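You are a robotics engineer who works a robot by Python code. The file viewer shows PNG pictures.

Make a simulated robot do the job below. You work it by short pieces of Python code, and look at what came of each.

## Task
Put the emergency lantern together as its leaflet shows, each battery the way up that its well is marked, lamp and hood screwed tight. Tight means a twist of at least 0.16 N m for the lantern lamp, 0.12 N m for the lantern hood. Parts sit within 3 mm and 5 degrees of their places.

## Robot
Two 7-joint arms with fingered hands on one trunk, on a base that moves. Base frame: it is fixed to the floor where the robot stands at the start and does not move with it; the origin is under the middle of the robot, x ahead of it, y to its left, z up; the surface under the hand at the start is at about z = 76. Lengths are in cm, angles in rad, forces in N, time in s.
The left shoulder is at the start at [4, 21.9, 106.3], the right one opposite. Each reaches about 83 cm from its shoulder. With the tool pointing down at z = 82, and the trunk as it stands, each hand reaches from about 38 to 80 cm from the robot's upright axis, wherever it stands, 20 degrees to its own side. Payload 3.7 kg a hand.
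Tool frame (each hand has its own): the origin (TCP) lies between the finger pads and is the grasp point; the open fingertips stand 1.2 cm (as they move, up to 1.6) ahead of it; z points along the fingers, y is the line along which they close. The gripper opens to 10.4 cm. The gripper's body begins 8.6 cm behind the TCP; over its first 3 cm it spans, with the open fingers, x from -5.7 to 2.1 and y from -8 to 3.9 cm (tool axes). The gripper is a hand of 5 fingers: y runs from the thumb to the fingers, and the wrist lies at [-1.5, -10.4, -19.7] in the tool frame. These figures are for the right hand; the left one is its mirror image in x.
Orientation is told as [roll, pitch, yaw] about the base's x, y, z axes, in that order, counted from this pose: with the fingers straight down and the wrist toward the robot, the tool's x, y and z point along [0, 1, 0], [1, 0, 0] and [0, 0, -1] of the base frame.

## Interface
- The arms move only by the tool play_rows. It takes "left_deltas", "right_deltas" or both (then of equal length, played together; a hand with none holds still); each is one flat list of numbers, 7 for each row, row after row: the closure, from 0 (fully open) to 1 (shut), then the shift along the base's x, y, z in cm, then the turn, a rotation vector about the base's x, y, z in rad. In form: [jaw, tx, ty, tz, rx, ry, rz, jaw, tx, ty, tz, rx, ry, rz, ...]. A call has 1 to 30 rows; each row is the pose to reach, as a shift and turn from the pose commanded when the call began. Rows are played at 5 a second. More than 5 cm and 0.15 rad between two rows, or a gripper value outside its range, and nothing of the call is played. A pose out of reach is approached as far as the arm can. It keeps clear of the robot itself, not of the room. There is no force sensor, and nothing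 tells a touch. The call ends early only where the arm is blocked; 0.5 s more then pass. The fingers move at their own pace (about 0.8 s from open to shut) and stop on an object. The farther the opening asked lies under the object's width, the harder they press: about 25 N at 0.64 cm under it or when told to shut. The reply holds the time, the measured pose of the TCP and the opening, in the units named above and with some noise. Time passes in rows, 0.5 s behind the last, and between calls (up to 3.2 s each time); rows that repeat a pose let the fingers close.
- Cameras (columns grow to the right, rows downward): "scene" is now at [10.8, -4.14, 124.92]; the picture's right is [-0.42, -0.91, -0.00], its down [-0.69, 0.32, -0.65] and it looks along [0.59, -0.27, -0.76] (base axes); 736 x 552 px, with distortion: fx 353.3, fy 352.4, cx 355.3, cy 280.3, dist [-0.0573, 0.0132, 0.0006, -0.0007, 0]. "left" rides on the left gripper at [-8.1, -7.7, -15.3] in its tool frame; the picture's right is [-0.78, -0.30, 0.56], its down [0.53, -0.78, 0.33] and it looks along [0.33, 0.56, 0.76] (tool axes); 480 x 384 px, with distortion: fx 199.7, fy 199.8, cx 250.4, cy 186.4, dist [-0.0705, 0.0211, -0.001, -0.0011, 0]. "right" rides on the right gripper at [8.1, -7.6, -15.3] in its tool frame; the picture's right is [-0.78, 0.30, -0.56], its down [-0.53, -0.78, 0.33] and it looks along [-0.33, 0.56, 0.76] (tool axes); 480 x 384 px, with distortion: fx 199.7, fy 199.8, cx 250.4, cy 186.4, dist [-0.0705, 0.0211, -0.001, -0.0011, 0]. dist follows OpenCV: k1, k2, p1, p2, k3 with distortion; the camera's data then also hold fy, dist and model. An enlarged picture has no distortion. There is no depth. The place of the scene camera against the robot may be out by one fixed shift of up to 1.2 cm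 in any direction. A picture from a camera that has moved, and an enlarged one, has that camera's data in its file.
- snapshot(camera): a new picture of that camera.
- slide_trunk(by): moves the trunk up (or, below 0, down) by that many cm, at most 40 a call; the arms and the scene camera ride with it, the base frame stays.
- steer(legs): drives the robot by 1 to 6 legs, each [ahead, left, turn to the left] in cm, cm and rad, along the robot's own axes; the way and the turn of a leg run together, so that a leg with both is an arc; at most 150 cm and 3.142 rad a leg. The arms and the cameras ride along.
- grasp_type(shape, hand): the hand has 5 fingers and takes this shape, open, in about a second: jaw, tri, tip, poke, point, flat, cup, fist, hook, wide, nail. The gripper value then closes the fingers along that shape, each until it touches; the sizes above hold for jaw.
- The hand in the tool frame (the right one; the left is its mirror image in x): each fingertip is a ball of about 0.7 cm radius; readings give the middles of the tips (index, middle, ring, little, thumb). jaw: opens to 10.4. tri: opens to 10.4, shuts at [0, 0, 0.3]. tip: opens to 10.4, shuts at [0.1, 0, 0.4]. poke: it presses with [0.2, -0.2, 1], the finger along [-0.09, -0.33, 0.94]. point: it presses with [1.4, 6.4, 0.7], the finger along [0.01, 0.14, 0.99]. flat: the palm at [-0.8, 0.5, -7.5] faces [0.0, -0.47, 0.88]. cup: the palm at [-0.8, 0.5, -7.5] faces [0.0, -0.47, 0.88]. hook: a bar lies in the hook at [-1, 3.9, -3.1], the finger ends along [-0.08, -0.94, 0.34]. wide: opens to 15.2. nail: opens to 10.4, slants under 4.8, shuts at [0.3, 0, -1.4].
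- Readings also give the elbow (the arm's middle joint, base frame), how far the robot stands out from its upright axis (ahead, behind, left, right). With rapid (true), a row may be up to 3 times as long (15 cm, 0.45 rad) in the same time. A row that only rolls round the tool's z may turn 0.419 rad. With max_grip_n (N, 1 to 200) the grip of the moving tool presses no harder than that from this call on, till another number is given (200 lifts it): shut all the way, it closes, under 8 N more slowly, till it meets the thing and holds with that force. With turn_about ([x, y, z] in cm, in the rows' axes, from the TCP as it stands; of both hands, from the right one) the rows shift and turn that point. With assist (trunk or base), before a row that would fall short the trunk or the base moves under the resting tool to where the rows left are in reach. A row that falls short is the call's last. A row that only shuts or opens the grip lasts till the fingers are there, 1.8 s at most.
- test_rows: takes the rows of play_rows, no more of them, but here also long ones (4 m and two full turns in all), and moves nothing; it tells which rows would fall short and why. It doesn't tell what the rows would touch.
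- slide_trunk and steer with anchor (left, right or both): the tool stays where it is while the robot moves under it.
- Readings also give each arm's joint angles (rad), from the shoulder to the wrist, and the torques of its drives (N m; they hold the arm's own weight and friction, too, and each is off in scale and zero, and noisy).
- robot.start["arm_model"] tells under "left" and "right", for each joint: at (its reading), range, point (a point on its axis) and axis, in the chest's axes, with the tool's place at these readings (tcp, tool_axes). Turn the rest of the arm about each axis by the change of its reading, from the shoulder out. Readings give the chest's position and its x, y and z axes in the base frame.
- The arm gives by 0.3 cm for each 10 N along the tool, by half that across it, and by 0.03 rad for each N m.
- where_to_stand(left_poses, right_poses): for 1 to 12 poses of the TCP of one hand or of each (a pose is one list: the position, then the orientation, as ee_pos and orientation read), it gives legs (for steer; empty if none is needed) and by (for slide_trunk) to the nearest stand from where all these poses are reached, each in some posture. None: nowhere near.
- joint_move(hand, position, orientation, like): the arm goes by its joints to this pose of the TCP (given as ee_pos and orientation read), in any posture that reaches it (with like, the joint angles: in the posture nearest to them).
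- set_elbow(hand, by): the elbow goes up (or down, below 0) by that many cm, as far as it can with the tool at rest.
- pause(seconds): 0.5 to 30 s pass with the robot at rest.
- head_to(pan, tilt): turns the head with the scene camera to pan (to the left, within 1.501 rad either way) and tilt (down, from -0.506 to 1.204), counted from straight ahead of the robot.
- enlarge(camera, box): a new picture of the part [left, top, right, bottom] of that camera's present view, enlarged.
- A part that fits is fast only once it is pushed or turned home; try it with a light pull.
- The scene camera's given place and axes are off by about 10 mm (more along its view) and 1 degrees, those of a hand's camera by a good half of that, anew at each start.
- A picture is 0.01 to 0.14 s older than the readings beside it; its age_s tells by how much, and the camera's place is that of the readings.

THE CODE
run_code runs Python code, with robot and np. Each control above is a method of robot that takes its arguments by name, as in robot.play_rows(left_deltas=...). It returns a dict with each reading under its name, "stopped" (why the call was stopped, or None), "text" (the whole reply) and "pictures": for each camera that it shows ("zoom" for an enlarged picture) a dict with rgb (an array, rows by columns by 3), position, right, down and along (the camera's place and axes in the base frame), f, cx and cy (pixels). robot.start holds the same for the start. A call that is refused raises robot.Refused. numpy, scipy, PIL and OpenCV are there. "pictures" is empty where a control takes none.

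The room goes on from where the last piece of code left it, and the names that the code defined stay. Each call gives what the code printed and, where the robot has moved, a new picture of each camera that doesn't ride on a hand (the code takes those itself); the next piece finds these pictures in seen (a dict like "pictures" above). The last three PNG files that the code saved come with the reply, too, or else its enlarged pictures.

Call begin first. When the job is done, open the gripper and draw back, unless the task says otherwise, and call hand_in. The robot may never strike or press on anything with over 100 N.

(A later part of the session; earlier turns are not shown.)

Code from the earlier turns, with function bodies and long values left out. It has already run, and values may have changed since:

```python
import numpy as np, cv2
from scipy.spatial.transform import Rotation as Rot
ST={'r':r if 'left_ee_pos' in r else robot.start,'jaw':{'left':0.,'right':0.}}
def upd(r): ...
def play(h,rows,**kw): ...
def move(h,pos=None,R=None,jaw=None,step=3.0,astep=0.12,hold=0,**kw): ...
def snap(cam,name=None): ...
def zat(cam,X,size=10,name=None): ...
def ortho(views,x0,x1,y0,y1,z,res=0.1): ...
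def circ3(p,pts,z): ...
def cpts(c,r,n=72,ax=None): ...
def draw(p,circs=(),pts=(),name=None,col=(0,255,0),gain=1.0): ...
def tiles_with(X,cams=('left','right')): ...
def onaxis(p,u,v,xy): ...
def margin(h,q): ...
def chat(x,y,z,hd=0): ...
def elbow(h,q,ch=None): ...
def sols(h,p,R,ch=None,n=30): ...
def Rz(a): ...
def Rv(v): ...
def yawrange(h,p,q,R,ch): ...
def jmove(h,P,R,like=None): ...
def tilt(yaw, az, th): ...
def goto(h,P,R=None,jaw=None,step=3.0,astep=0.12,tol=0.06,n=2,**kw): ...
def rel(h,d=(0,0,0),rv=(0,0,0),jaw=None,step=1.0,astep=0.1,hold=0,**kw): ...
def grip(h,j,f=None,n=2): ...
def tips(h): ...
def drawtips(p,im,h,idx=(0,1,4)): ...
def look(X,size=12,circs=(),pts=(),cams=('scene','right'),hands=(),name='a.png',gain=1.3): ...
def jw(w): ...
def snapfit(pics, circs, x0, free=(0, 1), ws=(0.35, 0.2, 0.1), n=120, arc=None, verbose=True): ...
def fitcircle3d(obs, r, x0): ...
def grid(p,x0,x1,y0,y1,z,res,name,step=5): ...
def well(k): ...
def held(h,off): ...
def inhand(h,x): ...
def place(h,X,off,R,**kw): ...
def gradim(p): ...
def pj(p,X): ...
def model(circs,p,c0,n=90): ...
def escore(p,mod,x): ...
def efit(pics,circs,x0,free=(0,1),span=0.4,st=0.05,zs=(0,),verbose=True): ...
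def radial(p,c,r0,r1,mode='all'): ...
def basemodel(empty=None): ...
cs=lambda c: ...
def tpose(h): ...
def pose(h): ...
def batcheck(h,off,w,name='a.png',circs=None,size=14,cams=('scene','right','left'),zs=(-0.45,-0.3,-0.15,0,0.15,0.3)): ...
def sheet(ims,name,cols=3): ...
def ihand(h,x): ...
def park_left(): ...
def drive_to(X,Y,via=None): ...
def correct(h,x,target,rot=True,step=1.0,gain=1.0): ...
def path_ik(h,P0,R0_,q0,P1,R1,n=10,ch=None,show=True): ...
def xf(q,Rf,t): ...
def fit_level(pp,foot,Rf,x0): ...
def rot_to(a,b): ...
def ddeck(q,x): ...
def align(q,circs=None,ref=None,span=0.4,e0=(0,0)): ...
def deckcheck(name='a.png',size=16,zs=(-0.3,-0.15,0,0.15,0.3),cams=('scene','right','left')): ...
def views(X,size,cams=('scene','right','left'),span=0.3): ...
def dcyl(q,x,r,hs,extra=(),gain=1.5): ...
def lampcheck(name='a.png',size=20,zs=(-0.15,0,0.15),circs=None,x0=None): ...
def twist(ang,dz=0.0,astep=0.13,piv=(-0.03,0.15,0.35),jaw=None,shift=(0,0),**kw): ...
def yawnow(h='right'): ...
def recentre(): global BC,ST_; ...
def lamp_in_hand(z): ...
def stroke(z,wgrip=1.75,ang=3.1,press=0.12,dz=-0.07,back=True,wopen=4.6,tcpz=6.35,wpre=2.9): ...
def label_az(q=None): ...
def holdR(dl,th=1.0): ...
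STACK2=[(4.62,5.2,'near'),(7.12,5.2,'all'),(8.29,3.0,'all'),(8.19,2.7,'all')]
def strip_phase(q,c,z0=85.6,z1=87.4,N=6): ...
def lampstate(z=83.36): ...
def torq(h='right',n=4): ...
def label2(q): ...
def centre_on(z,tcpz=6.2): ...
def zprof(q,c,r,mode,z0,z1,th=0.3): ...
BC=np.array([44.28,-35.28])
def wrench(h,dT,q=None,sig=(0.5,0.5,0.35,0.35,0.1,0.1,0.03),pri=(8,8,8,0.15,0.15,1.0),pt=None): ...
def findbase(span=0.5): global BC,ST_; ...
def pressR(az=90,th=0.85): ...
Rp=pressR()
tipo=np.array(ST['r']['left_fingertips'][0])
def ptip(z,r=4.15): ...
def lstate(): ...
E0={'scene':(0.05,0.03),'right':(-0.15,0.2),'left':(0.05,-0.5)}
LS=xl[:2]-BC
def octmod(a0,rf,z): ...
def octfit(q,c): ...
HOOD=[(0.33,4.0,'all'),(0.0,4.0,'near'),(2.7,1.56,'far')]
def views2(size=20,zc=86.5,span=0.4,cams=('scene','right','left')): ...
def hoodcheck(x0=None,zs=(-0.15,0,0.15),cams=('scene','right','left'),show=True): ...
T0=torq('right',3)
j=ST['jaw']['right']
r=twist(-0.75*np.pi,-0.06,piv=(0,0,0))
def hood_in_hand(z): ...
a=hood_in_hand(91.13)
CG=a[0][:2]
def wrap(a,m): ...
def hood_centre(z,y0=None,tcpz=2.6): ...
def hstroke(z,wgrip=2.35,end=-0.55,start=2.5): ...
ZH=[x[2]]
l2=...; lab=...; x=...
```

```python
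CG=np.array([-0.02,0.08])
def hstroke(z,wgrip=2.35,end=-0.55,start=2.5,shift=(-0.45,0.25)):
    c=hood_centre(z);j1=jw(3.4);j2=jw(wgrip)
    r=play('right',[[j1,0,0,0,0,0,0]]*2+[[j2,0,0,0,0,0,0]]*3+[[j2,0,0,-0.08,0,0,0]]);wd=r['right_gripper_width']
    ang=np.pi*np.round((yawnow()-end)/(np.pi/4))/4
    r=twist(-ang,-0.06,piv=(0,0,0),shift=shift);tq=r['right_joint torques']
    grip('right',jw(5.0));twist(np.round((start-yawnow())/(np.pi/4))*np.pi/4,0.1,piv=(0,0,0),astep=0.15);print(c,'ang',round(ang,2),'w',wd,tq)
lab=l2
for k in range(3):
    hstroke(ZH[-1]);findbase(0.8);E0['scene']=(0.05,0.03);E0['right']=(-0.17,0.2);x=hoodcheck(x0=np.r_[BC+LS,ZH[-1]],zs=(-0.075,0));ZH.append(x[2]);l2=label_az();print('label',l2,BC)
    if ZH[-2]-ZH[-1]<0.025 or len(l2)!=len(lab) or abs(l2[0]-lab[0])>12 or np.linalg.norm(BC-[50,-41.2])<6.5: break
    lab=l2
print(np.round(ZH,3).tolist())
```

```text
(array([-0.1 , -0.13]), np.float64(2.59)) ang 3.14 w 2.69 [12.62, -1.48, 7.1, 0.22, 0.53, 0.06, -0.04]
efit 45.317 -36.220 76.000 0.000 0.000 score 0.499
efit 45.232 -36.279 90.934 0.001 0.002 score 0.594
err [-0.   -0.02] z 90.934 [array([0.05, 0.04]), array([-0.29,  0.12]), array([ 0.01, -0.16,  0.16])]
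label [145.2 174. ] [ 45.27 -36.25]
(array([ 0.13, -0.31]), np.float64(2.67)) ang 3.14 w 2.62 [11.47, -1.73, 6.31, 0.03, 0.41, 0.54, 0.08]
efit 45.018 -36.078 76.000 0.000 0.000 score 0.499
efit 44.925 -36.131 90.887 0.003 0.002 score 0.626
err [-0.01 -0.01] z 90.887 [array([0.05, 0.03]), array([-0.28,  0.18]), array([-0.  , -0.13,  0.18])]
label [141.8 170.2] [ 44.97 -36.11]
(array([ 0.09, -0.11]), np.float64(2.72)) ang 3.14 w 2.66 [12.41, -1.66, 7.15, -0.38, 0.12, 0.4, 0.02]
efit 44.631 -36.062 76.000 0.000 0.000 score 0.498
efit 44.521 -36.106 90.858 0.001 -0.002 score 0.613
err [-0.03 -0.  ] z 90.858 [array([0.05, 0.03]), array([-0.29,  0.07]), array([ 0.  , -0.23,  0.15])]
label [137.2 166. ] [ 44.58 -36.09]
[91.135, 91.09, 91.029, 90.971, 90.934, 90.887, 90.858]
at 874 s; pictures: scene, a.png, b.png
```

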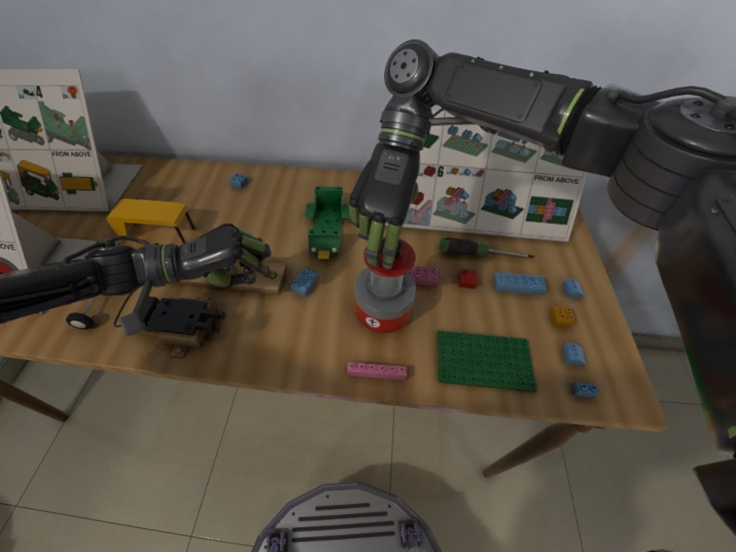

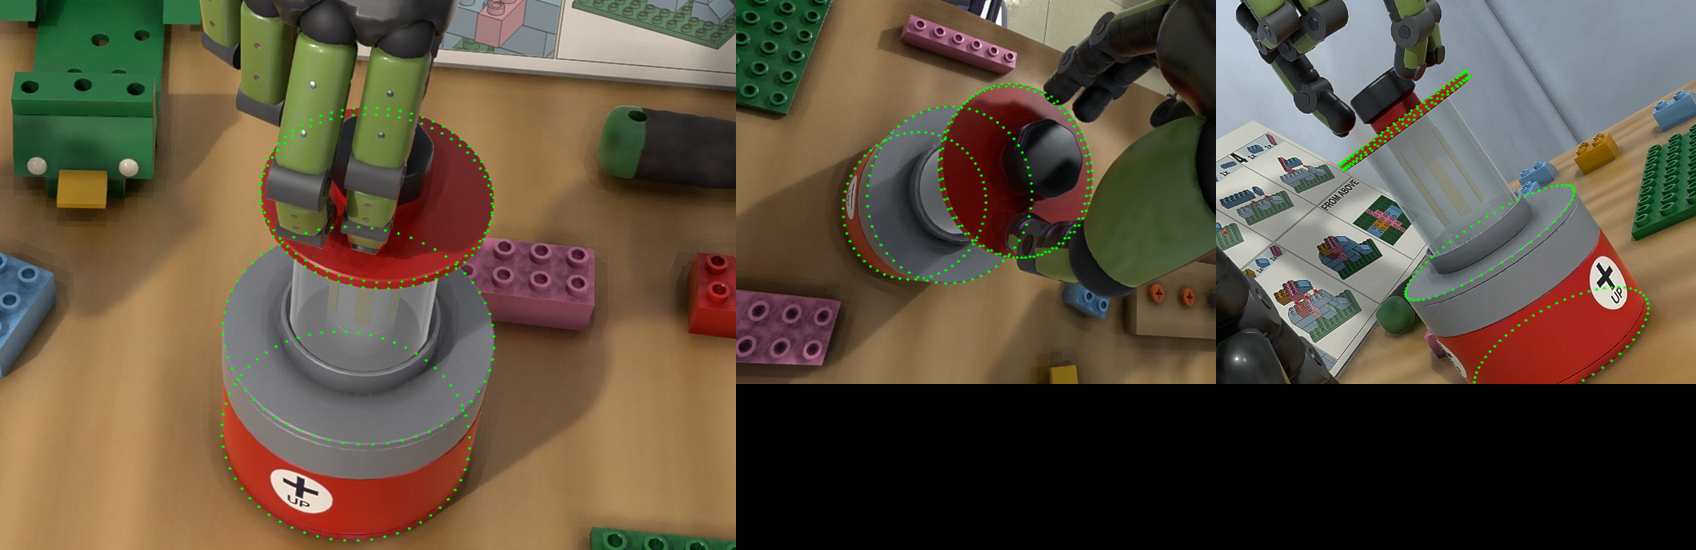

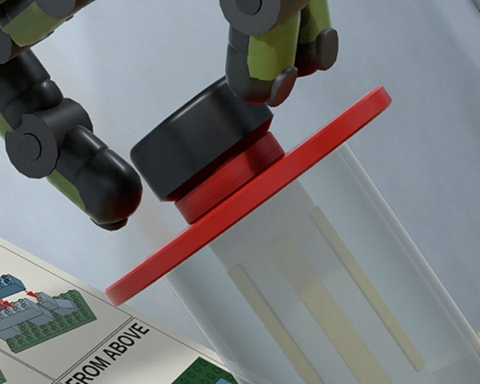

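```python
lab=l2
for k in range(4):
    hstroke(ZH[-1],shift=(-0.3,0.35));findbase(0.8);E0['scene']=(0.05,0.03);E0['right']=(-0.2,0.15);x=hoodcheck(x0=np.r_[BC+LS,ZH[-1]],zs=(-0.075,0));ZH.append(x[2]);l2=label_az();print('label',l2,BC)
    if ZH[-2]-ZH[-1]<0.02 or len(l2)!=len(lab) or abs(l2[0]-lab[0])>12 or np.linalg.norm(BC-[50,-41.2])<6.5: break
    lab=l2
print(np.round(ZH,3).tolist())
```

```text
(array([0.18, 0.02]), np.float64(2.72)) ang 3.14 w 2.67 [12.44, -1.5, 7.19, -0.98, 0.03, 0.31, 0.14]
efit 44.224 -35.921 76.000 0.000 0.000 score 0.502
efit 44.126 -35.973 90.801 0.003 0.002 score 0.613
err [-0.01 -0.01] z 90.801 [array([0.05, 0.02]), array([-0.29,  0.08]), array([-0.01, -0.16,  0.17])]
label [132.5 161.2] [ 44.17 -35.95]
(array([0.18, 0.01]), np.float64(2.8)) ang 3.14 w 2.84 [12.11, -0.8, 5.7, -0.64, 0.31, -0.21, 0.13]
efit 44.024 -35.698 76.000 0.000 0.000 score 0.500
efit 43.943 -35.714 90.769 0.006 -0.002 score 0.600
err [0.   0.03] z 90.769 [array([0.05, 0.03]), array([-0.11,  0.17]), array([-0.01, -0.08,  0.19])]
label [158.5 187.2 248.8 251.  251.2] [ 43.97 -35.73]
[91.135, 91.09, 91.029, 90.971, 90.934, 90.887, 90.858, 90.801, 90.769]
at 904 s; pictures: scene, a.png, b.png
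```

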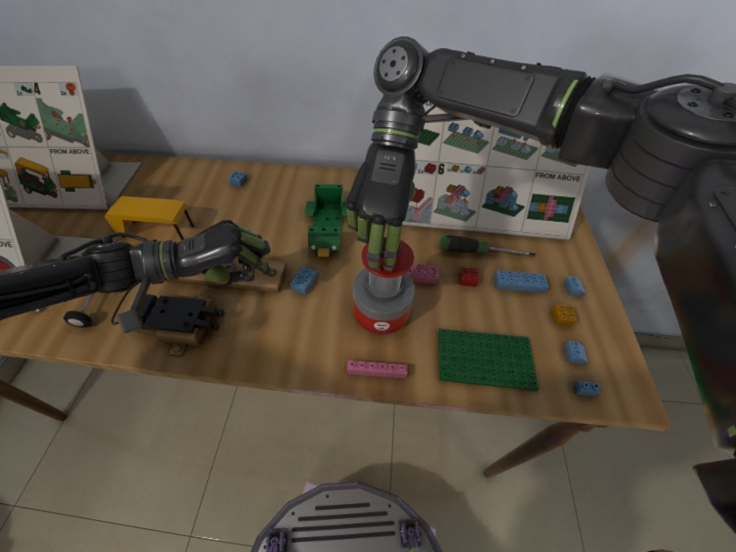

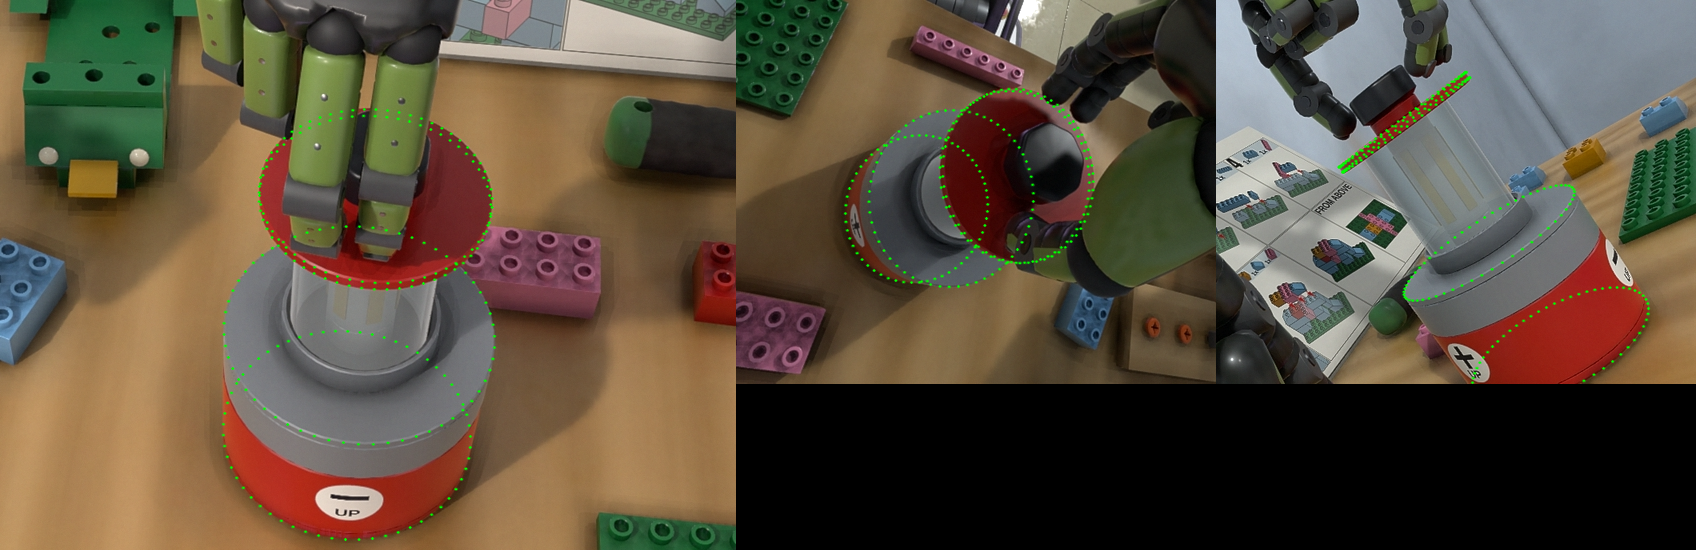

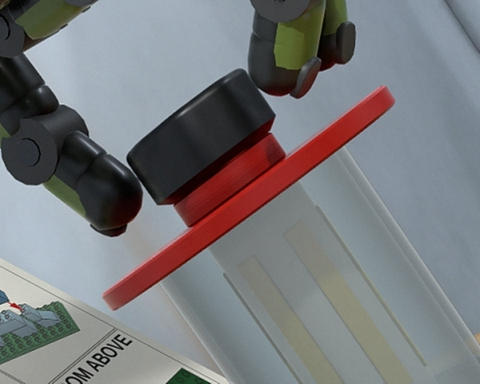

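```python
import inspect
print(pose('right')[0],yawnow(),pose('left')[0],ST['jaw'])
q=findbase();print(BC)
x=hoodcheck(x0=np.r_[BC+LS,90.77],zs=(-0.075,0))
draw(q,name='c.png')
print(tipo,pressR(),Rp)
```

```text
[ 43.73 -35.45  93.33] 2.8057150564012203 [ 45.52 -17.01  86.46] {'left': 0, 'right': 0.5192307692307693}
efit 44.024 -35.705 76.000 0.000 0.000 score 0.499
[ 43.97 -35.73]
efit 43.950 -35.722 90.764 0.005 -0.004 score 0.599
err [0.01 0.02] z 90.764 [array([0.05, 0.04]), array([-0.11,  0.18]), array([-0.02, -0.04,  0.2 ])]
[-0.13  0.34  0.39] [[ 1.    0.    0.  ]
 [ 0.   -0.66 -0.75]
 [-0.    0.75 -0.66]] [[ 1.    0.    0.  ]
 [ 0.   -0.66 -0.75]
 [-0.    0.75 -0.66]]
at 904 s; pictures: a.png, b.png, c.png
```

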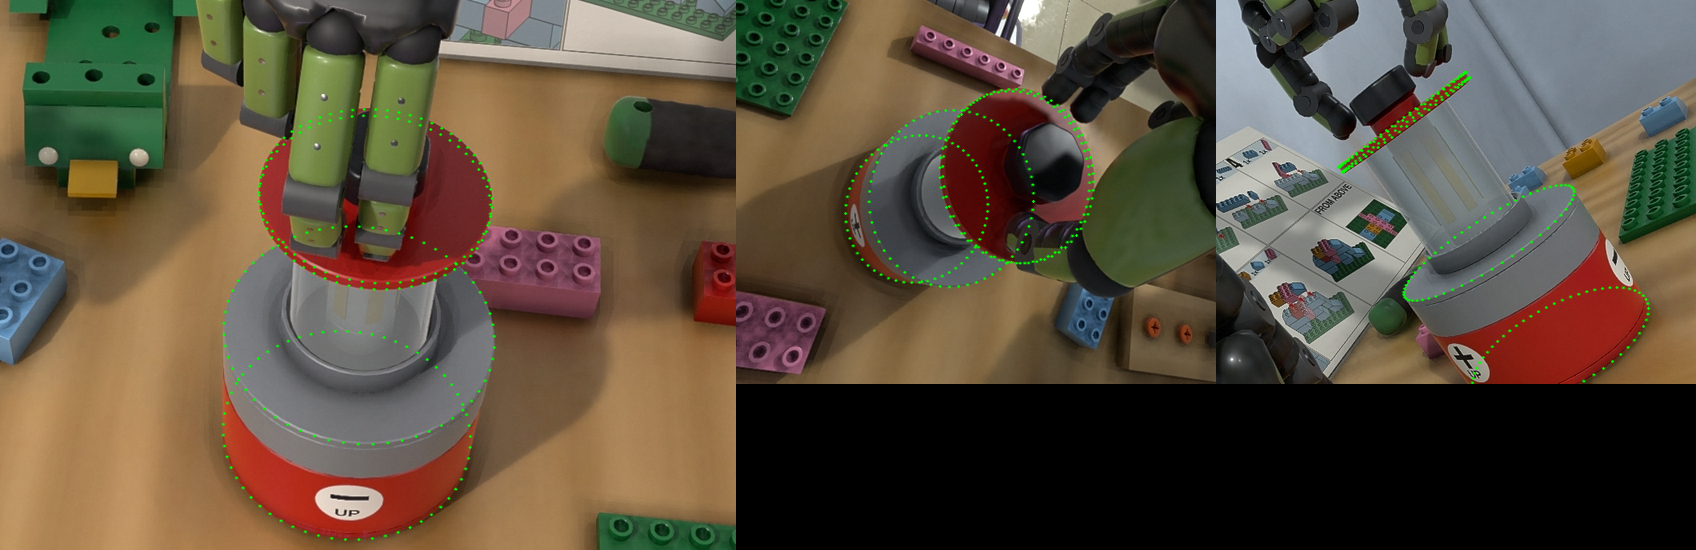

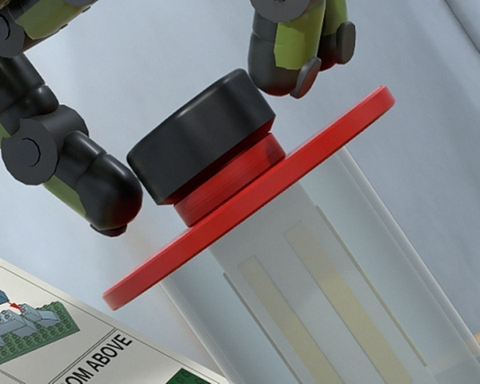

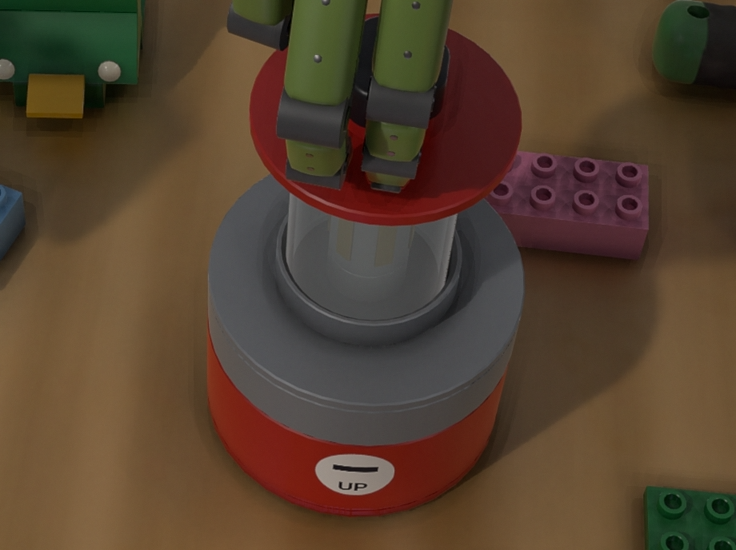

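```python
twist(-np.pi/4*2.5,piv=(0,0,0),astep=0.13)
print(hood_centre(90.77),pose('right')[0])
Rp=pressR()
move('left',ptip(85.5,11),Rp,step=2,astep=0.1)
goto('left',ptip(85.2,7),Rp,step=1,n=1)
print(pose('left')[0],tips('left').round(1))
draw(zat('scene',[BC[0],BC[1]+3,87],26),name='a.png',gain=1.3)
draw(zat('left',[BC[0],BC[1]+3,87],22),name='b.png',gain=1.3)
```

```text
(array([-0.19,  0.31]), np.float64(0.58)) [ 44.01 -35.41  93.19]
[ 44.12 -28.25  85.32] [[ 43.9 -28.4  85.1]
 [ 45.  -24.4  88. ]
 [ 46.6 -23.6  88.5]
 [ 47.9 -23.   88.7]
 [ 43.5 -25.   87.8]]
at 912 s; pictures: scene, a.png, b.png
```

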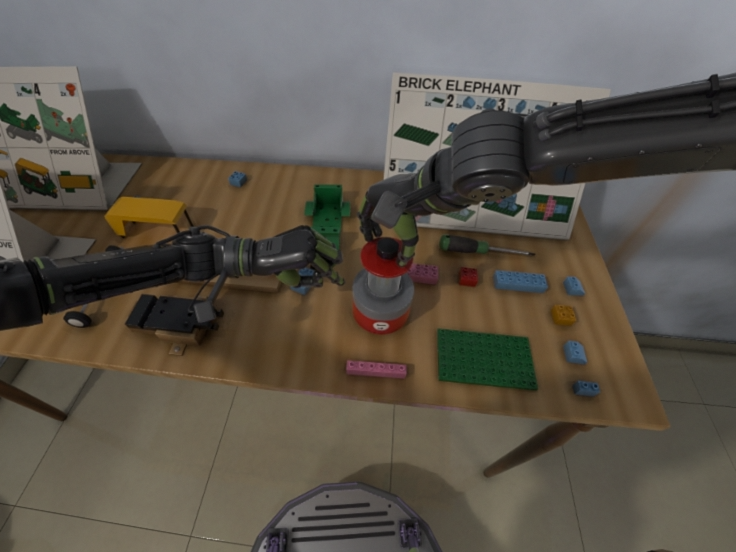

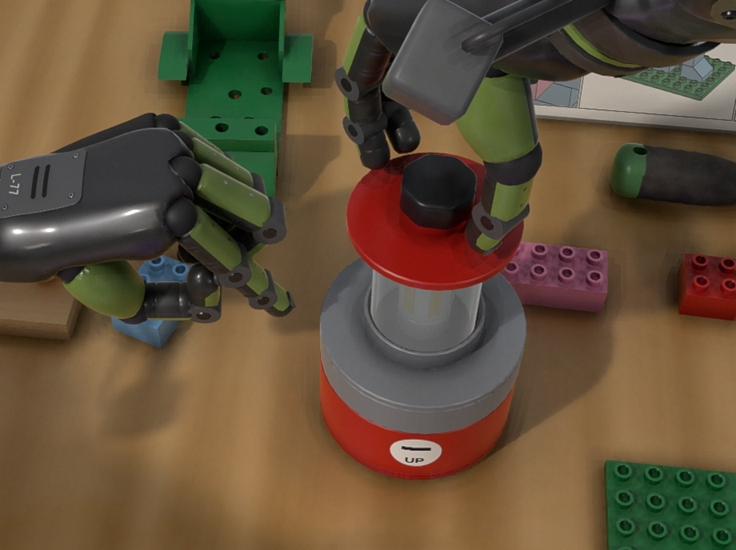

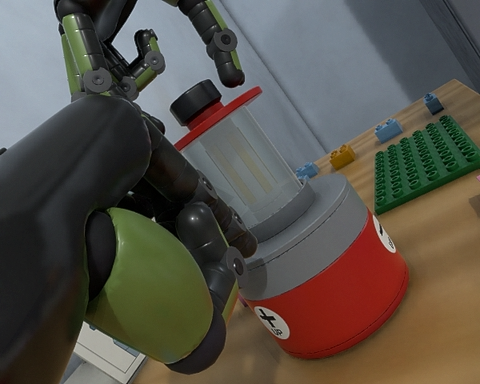

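```python
goto('left',ptip(85.0,4.6),Rp,step=0.8,n=1)
rel('left',[0.1,-0.4,-0.4]);TL0=torq('left',4)
print(tips('left')[0].round(2))
for i in range(9):
    rel('left',[0,0,-0.25]);w=wrench('left',torq('left',2)-TL0)[0]
    print(i,tips('left')[0].round(2),w.round(2))
    if w[2]<-12: break
draw(zat('scene',[BC[0],BC[1]+3,87],22),name='a.png',gain=1.3)
draw(zat('left',[BC[0],BC[1]+3,87],18),name='b.png',gain=1.3)
print(label_az())
```

```text
[ 43.85 -31.24  84.31]
0 [ 43.85 -31.31  84.03] [-0.5   0.36 -0.02 -0.01  0.    0.11]
1 [ 43.9  -31.27  83.81] [-0.37  0.39  0.26  0.05  0.01  0.03]
2 [ 43.88 -31.5   83.97] [ 0.23 -0.3  -0.39 -0.04 -0.03  0.01]
3 [ 43.92 -31.46  83.82] [-0.35 -1.02 -3.47 -0.06 -0.1   0.14]
4 [ 43.67 -31.1   83.05] [ 0.   -2.23 -0.2  -0.02 -0.06  0.18]
5 [ 43.77 -31.34  83.08] [-1.05 -1.64 -0.83  0.   -0.07  0.25]
6 [ 43.92 -31.22  82.57] [-0.11 -0.84 -1.96 -0.02 -0.11  0.1 ]
7 [ 43.98 -31.25  82.36] [-0.11  1.06  0.29 -0.01 -0.02  0.05]
8 [ 43.93 -31.02  82.09] [ 0.26  0.25 -0.43 -0.08 -0.06 -0.07]
[118.  176.5 208.5 213.2]
at 931 s; pictures: scene, a.png, b.png
```

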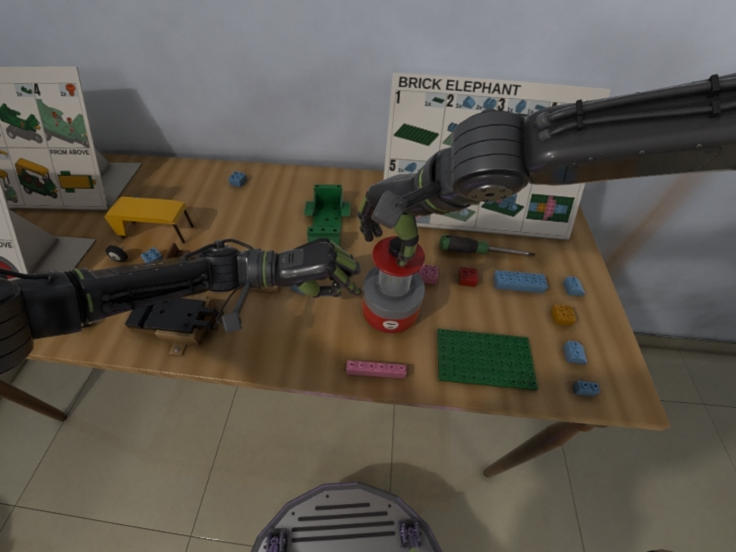

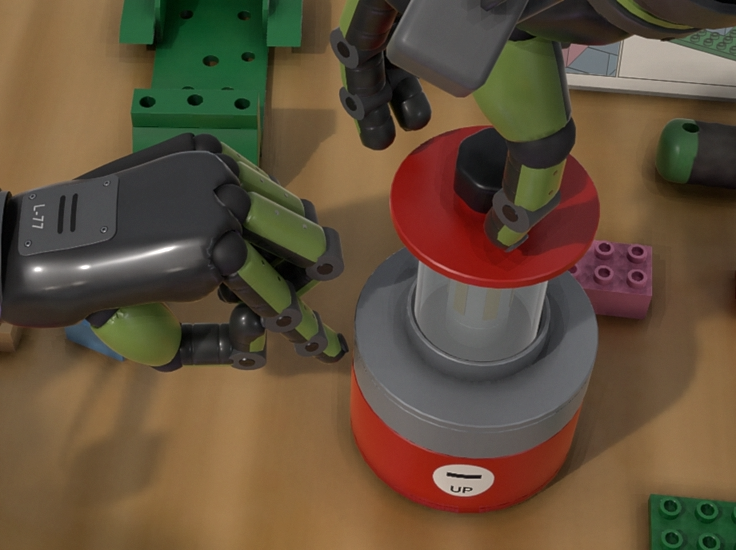

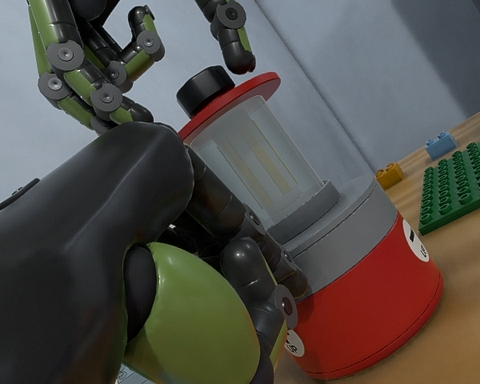

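```python
rel('left',[0,2.0,0.3],step=0.7);rel('left',[0,1.5,2.7],step=1)
BC0=BC.copy();BC=BC+[0,-1.5]
q=findbase(span=1.2);q=findbase(span=0.3);print(BC,BC-BC0)
x=hoodcheck(x0=np.r_[BC+LS,90.77],zs=(-0.075,0,0.075))
draw(zat('right',[BC[0]+2,BC[1]-2,78],26),name='c.png',gain=1.3)
print(tips('right').round(1))
```

```text
efit 44.190 -37.536 76.000 0.000 0.000 score 0.477
efit 44.188 -37.534 76.000 0.000 0.000 score 0.480
[ 44.14 -37.56] [ 0.16 -1.83]
efit 44.115 -37.536 90.734 0.003 -0.019 score 0.511
err [0.01 0.04] z 90.734 [array([0.05, 0.03]), array([-0.05,  0.12]), array([-0.21, -0.11,  0.22])]
[[ 46.1 -33.   92.9]
 [ 47.1 -34.6  92.9]
 [ 44.8 -38.   98.8]
 [ 45.3 -39.   99.5]
 [ 41.1 -37.3  93. ]]
at 933 s; pictures: scene, a.png, b.png, c.png
```

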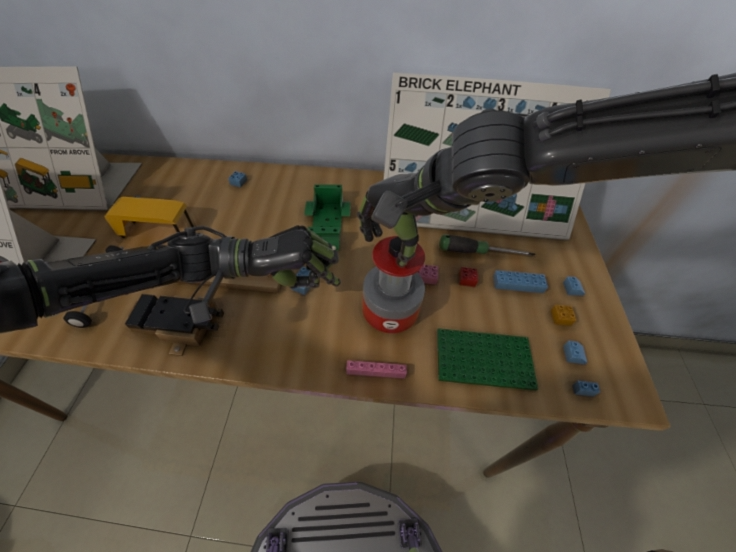

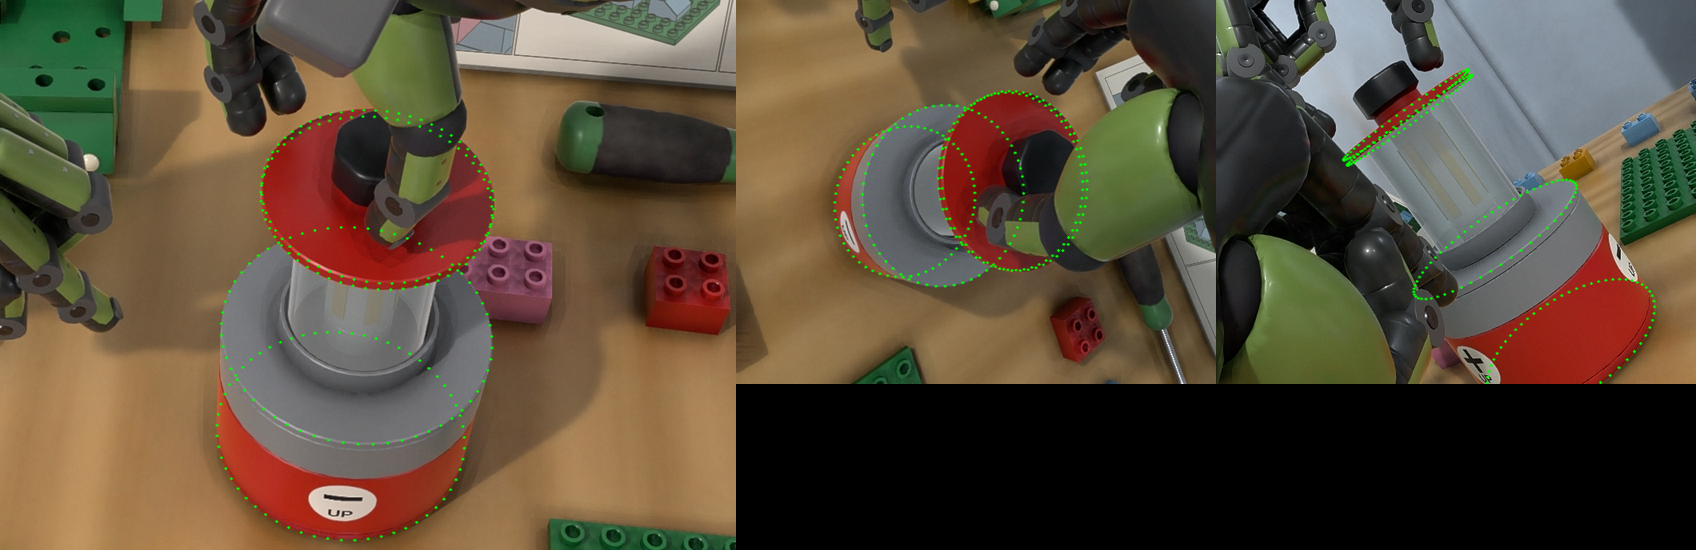

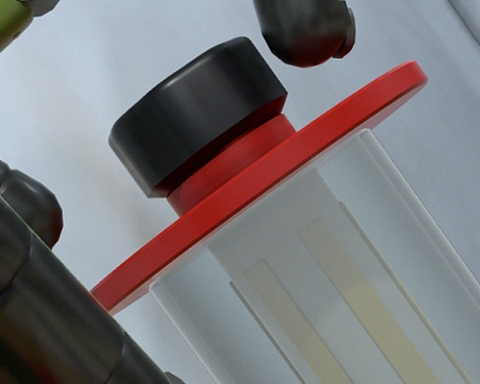

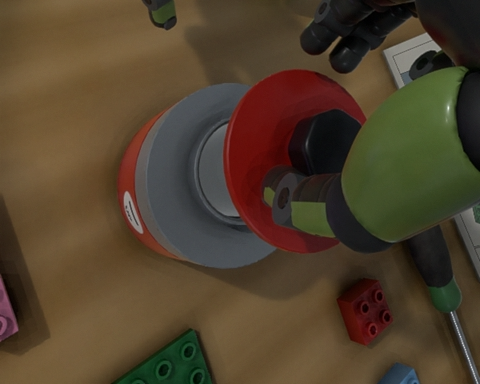

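```python
p,R=pose('right')
rel('right',[0.15,-1.8,0],step=0.6)
print(hood_centre(90.77),pose('right')[0])
goto('left',ptip(84.9,4.6),Rp,step=0.8,n=2)
from PIL import Image,ImageDraw
def tipview(cam,size=9,gain=1.4):
    T=np.mean([ (upd(robot.pause(seconds=0.5)),tips('left')[0])[1] for i in range(3)],0)
    q=zat(cam,T,size);im=Image.fromarray(np.clip(np.asarray(q['rgb'])*gain,0,255).astype(np.uint8));d=ImageDraw.Draw(im)
    a=np.linspace(0,2*np.pi,60);C=T+0.7*(np.outer(np.cos(a),q['right'])+np.outer(np.sin(a),q['down']))
    for u,v in pj(q,C): d.ellipse([u-1,v-1,u+1,v+1],fill=(0,255,0))
    a=np.linspace(0,2*np.pi,160)
    for r,z,c in [(5.2,83.12,(255,255,0)),(4.0,83.12,(0,255,255)),(3.06,83.12,(255,0,255))]:
        for u,v in pj(q,np.c_[BC[0]+r*np.cos(a),BC[1]+r*np.sin(a),np.full(len(a),z)]): d.ellipse([u-1,v-1,u+1,v+1],fill=c)
    print(cam,T.round(2),(T[:2]-BC).round(2));return im
tipview('scene').save('a.png');tipview('right').save('b.png');tipview('left').save('c.png')
```

```text
(array([-0.06, -0.21]), np.float64(0.55)) [ 43.95 -37.31  93.48]
scene [ 43.9  -32.45  84.52] [-0.23  5.11]
right [ 43.91 -32.45  84.52] [-0.23  5.12]
left [ 43.91 -32.45  84.52] [-0.23  5.12]
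at 943 s; pictures: scene, a.png, b.png, c.png
```

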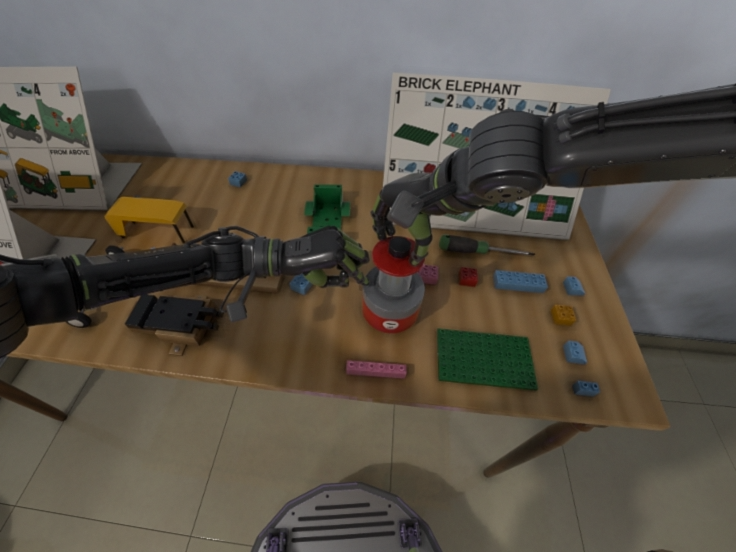

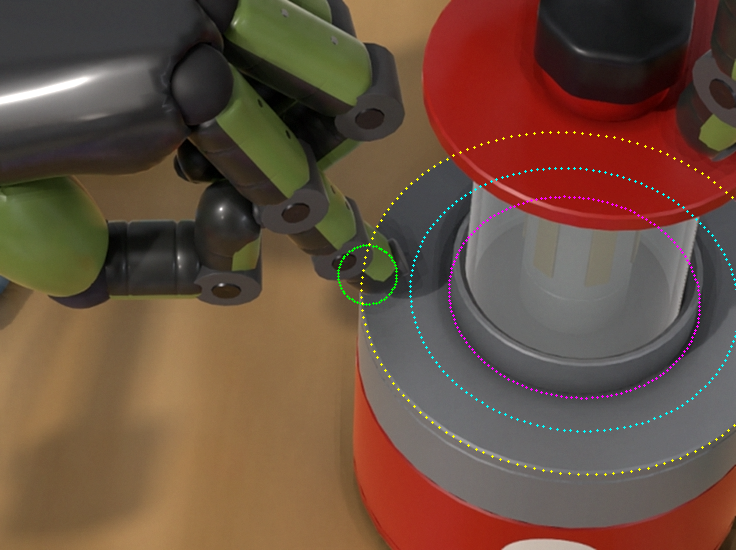

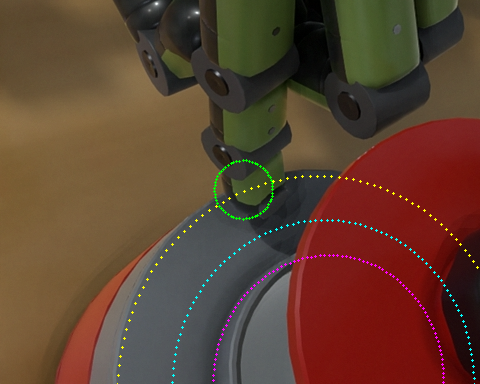

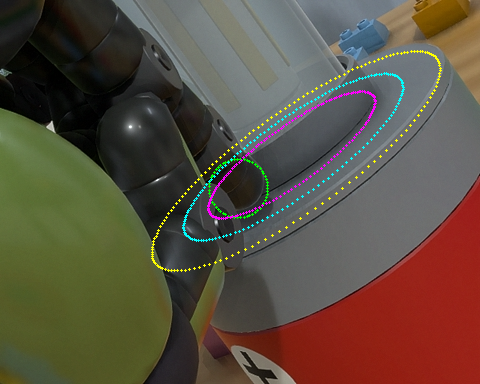

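```python
rel('left',[0.15,-0.9,0],step=0.5)
T0=[]
for k in range(5):
    twist(-0.2,piv=(0,0,0),astep=0.05);T0.append(torq('right',6))
twist(1.0,piv=(0,0,0),astep=0.13)
print(hood_centre(90.77),pose('right')[0])
grip('right',jw(3.4),None,1);r=grip('right',jw(2.2),None,3);print(r['right_gripper_width'],tips('right').round(1))
tipview('scene',12).save('a.png');tipview('right').save('b.png');tipview('left',14).save('c.png')
```

```text
(array([-0.12,  0.12]), np.float64(0.52)) [ 43.96 -37.56  93.41]
2.6 [[ 45.2 -35.8  92.9]
 [ 46.  -37.3  93. ]
 [ 44.6 -40.   99.5]
 [ 45.  -41.  100.1]
 [ 42.2 -38.5  93.1]]
scene [ 44.2  -33.32  84.49] [0.06 4.24]
right [ 44.2  -33.31  84.49] [0.06 4.25]
left [ 44.2  -33.31  84.49] [0.06 4.25]
at 976 s; pictures: scene, a.png, b.png, c.png
```

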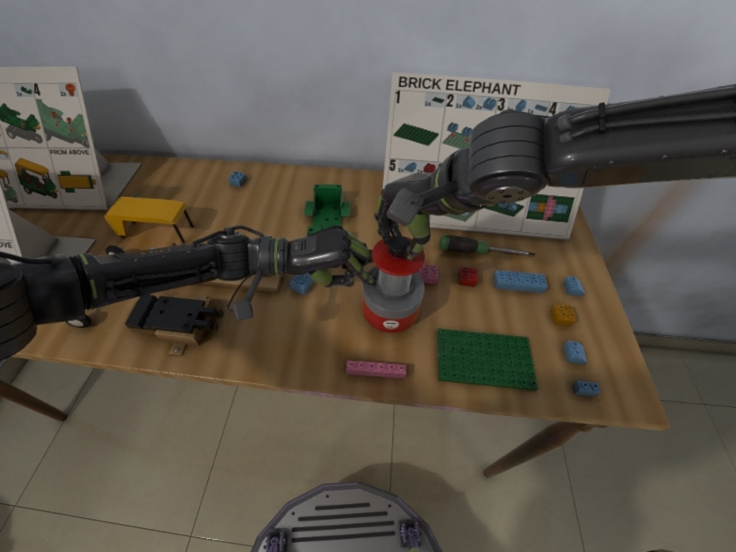

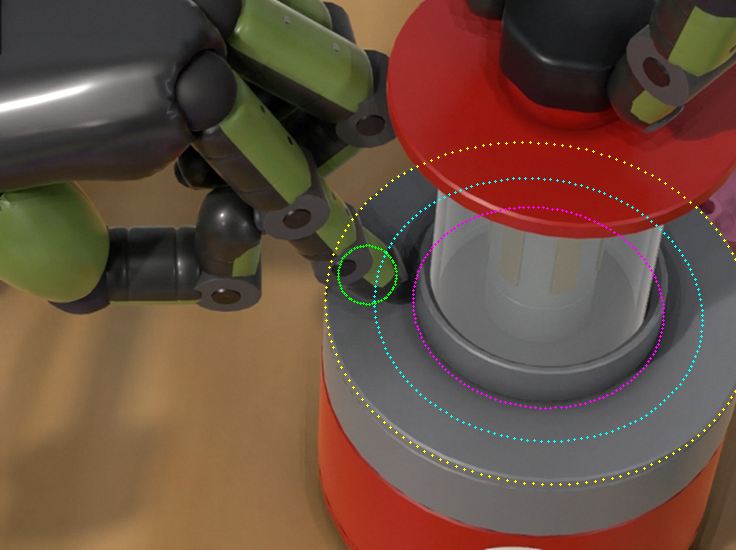

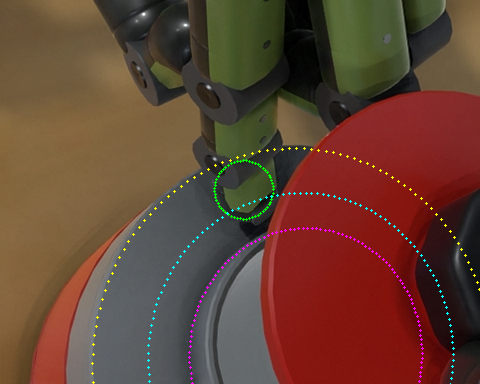

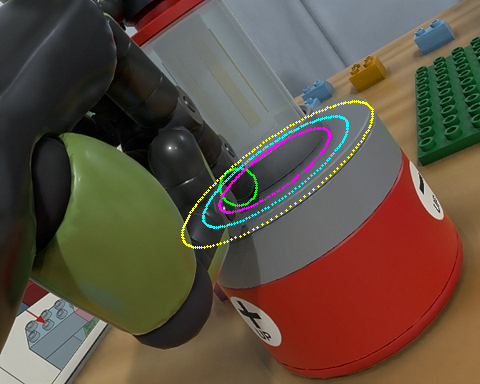

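```python
rel('left',[0,0.05,-0.25]);TL0=torq('left',4);TRg=torq('right',4)
def basefit():
    q=zat('scene',[*BC,83],18);xx=efit([q],STACK2,[*(BC+[0.05,0.03]),76],span=0.6,verbose=False);return xx[:2]-[0.05,0.03]-BC
print(tips('left')[0].round(2),basefit().round(2))
for i in range(4):
    rel('left',[0,0.05,-0.25]);w=wrench('left',torq('left',2)-TL0)[0];b=basefit()
    print(i,pose('left')[0].round(2),tips('left')[0].round(2),w.round(2),b.round(2))
    if w[2]<-12 or np.linalg.norm(b)>0.3: break
tipview('scene',12).save('a.png');tipview('left',14).save('c.png')
```

```text
[ 44.33 -33.31  84.2 ] [ 0.09 -0.01]
0 [ 44.38 -33.27  84.31] [ 44.15 -33.28  84.01] [ 0.04  0.62 -0.32 -0.05  0.02 -0.01] [ 0.09 -0.  ]
1 [ 44.37 -33.12  84.14] [ 44.12 -33.4   83.98] [-0.14  0.41 -0.54  0.01 -0.01 -0.05] [0.12 0.06]
2 [ 44.55 -33.11  83.83] [ 44.35 -33.45  83.76] [ 1.12 -0.33 -3.64 -0.12  0.03 -0.15] [0.11 0.07]
3 [ 44.66 -32.97  83.42] [ 44.32 -33.04  83.18] [ 1.28 -0.43 -4.44 -0.08 -0.01 -0.06] [-0.04 -0.64]
scene [ 44.25 -33.06  83.3 ] [0.11 4.51]
left [ 44.24 -33.06  83.29] [0.1 4.5]
at 990 s; pictures: scene, a.png, c.png
```

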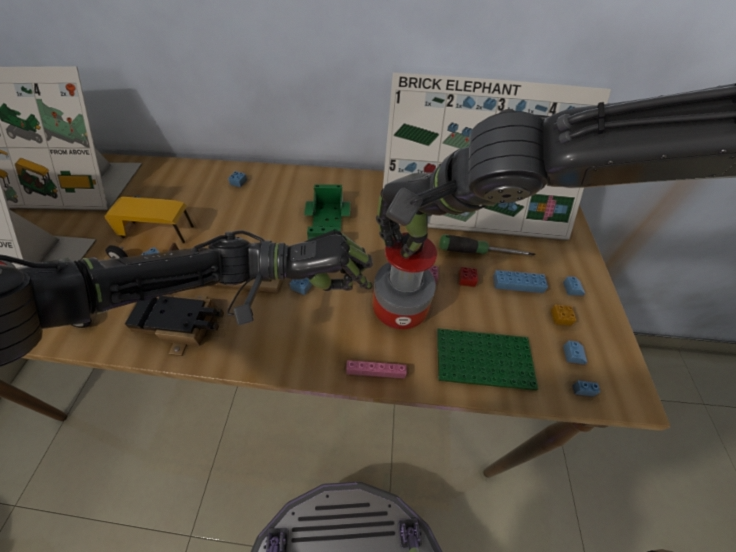

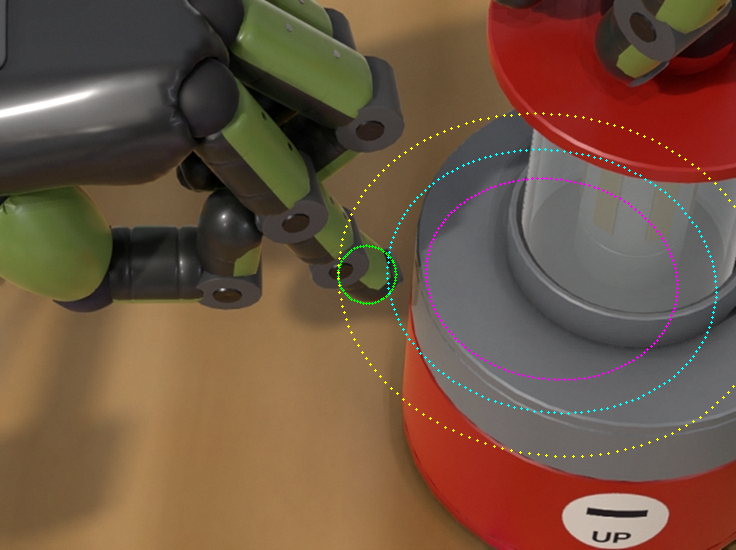

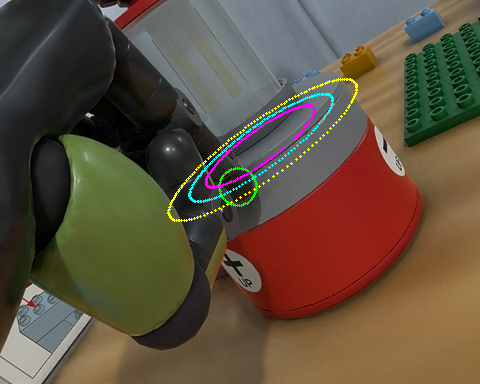

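```python
print(pose('right')[0],yawnow(),ST['r']['right_gripper_width'],tips('right').round(1))
draw(zat('scene',[BC[0],BC[1]-2,85],24),name='a.png',gain=1.4)
draw(zat('right',[BC[0],BC[1]-2,88],18),name='b.png',gain=1.4)
draw(zat('left',[BC[0],BC[1]-2,85],24),name='c.png',gain=1.4)
```

```text
[ 44.06 -37.23  93.36] 0.523612248318958 1.57 [[ 44.8 -35.8  93. ]
 [ 45.8 -37.3  93. ]
 [ 44.7 -39.8  98.9]
 [ 45.2 -40.7  99.6]
 [ 42.7 -37.9  93. ]]
at 990 s; pictures: a.png, b.png, c.png
```

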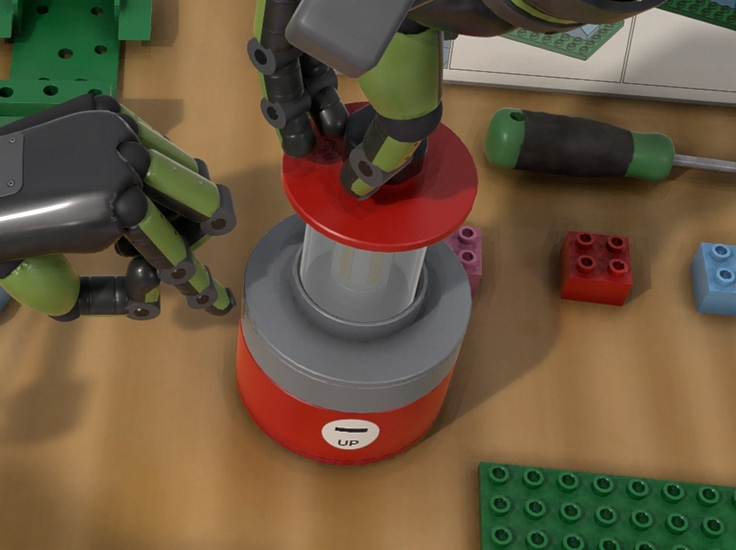

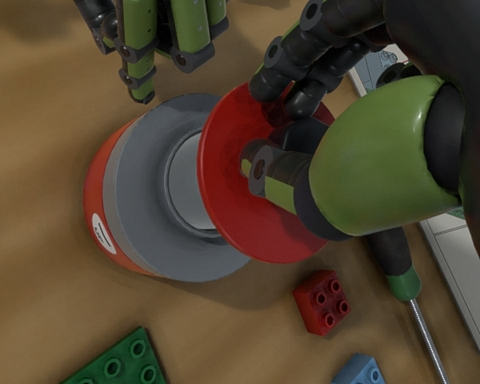

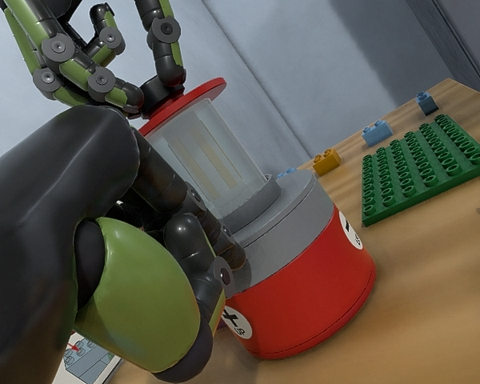

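```python
grip('right',jw(5.6),None,3)
rel('left',[0,2.5,0.5],step=0.8)
move('left',np.array([45.5,-18.5,86.5]),tilt(-1.35,-1.35,0.8),step=2,astep=0.1)
BC=BC+[0,-1.8];q=findbase(span=1.2);q=findbase(span=0.3);print(BC)
p,R=pose('right');rel('right',[BC[0]-0.1-p[0],BC[1]+0.2-p[1],0],step=0.6)
print(hood_centre(90.77),pose('right')[0])
x=hoodcheck(x0=np.r_[BC+LS,90.77],zs=(-0.075,0,0.075))
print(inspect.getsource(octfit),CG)
```

```text
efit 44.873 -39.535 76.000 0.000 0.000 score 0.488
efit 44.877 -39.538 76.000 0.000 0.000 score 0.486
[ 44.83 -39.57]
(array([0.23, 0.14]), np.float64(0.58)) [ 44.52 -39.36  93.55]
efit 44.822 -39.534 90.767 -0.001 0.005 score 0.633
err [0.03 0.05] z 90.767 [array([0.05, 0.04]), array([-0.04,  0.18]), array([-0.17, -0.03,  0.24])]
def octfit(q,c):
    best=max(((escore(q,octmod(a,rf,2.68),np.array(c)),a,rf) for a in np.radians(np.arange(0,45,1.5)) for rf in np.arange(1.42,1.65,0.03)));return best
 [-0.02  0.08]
at 998 s; pictures: scene, a.png, b.png
```

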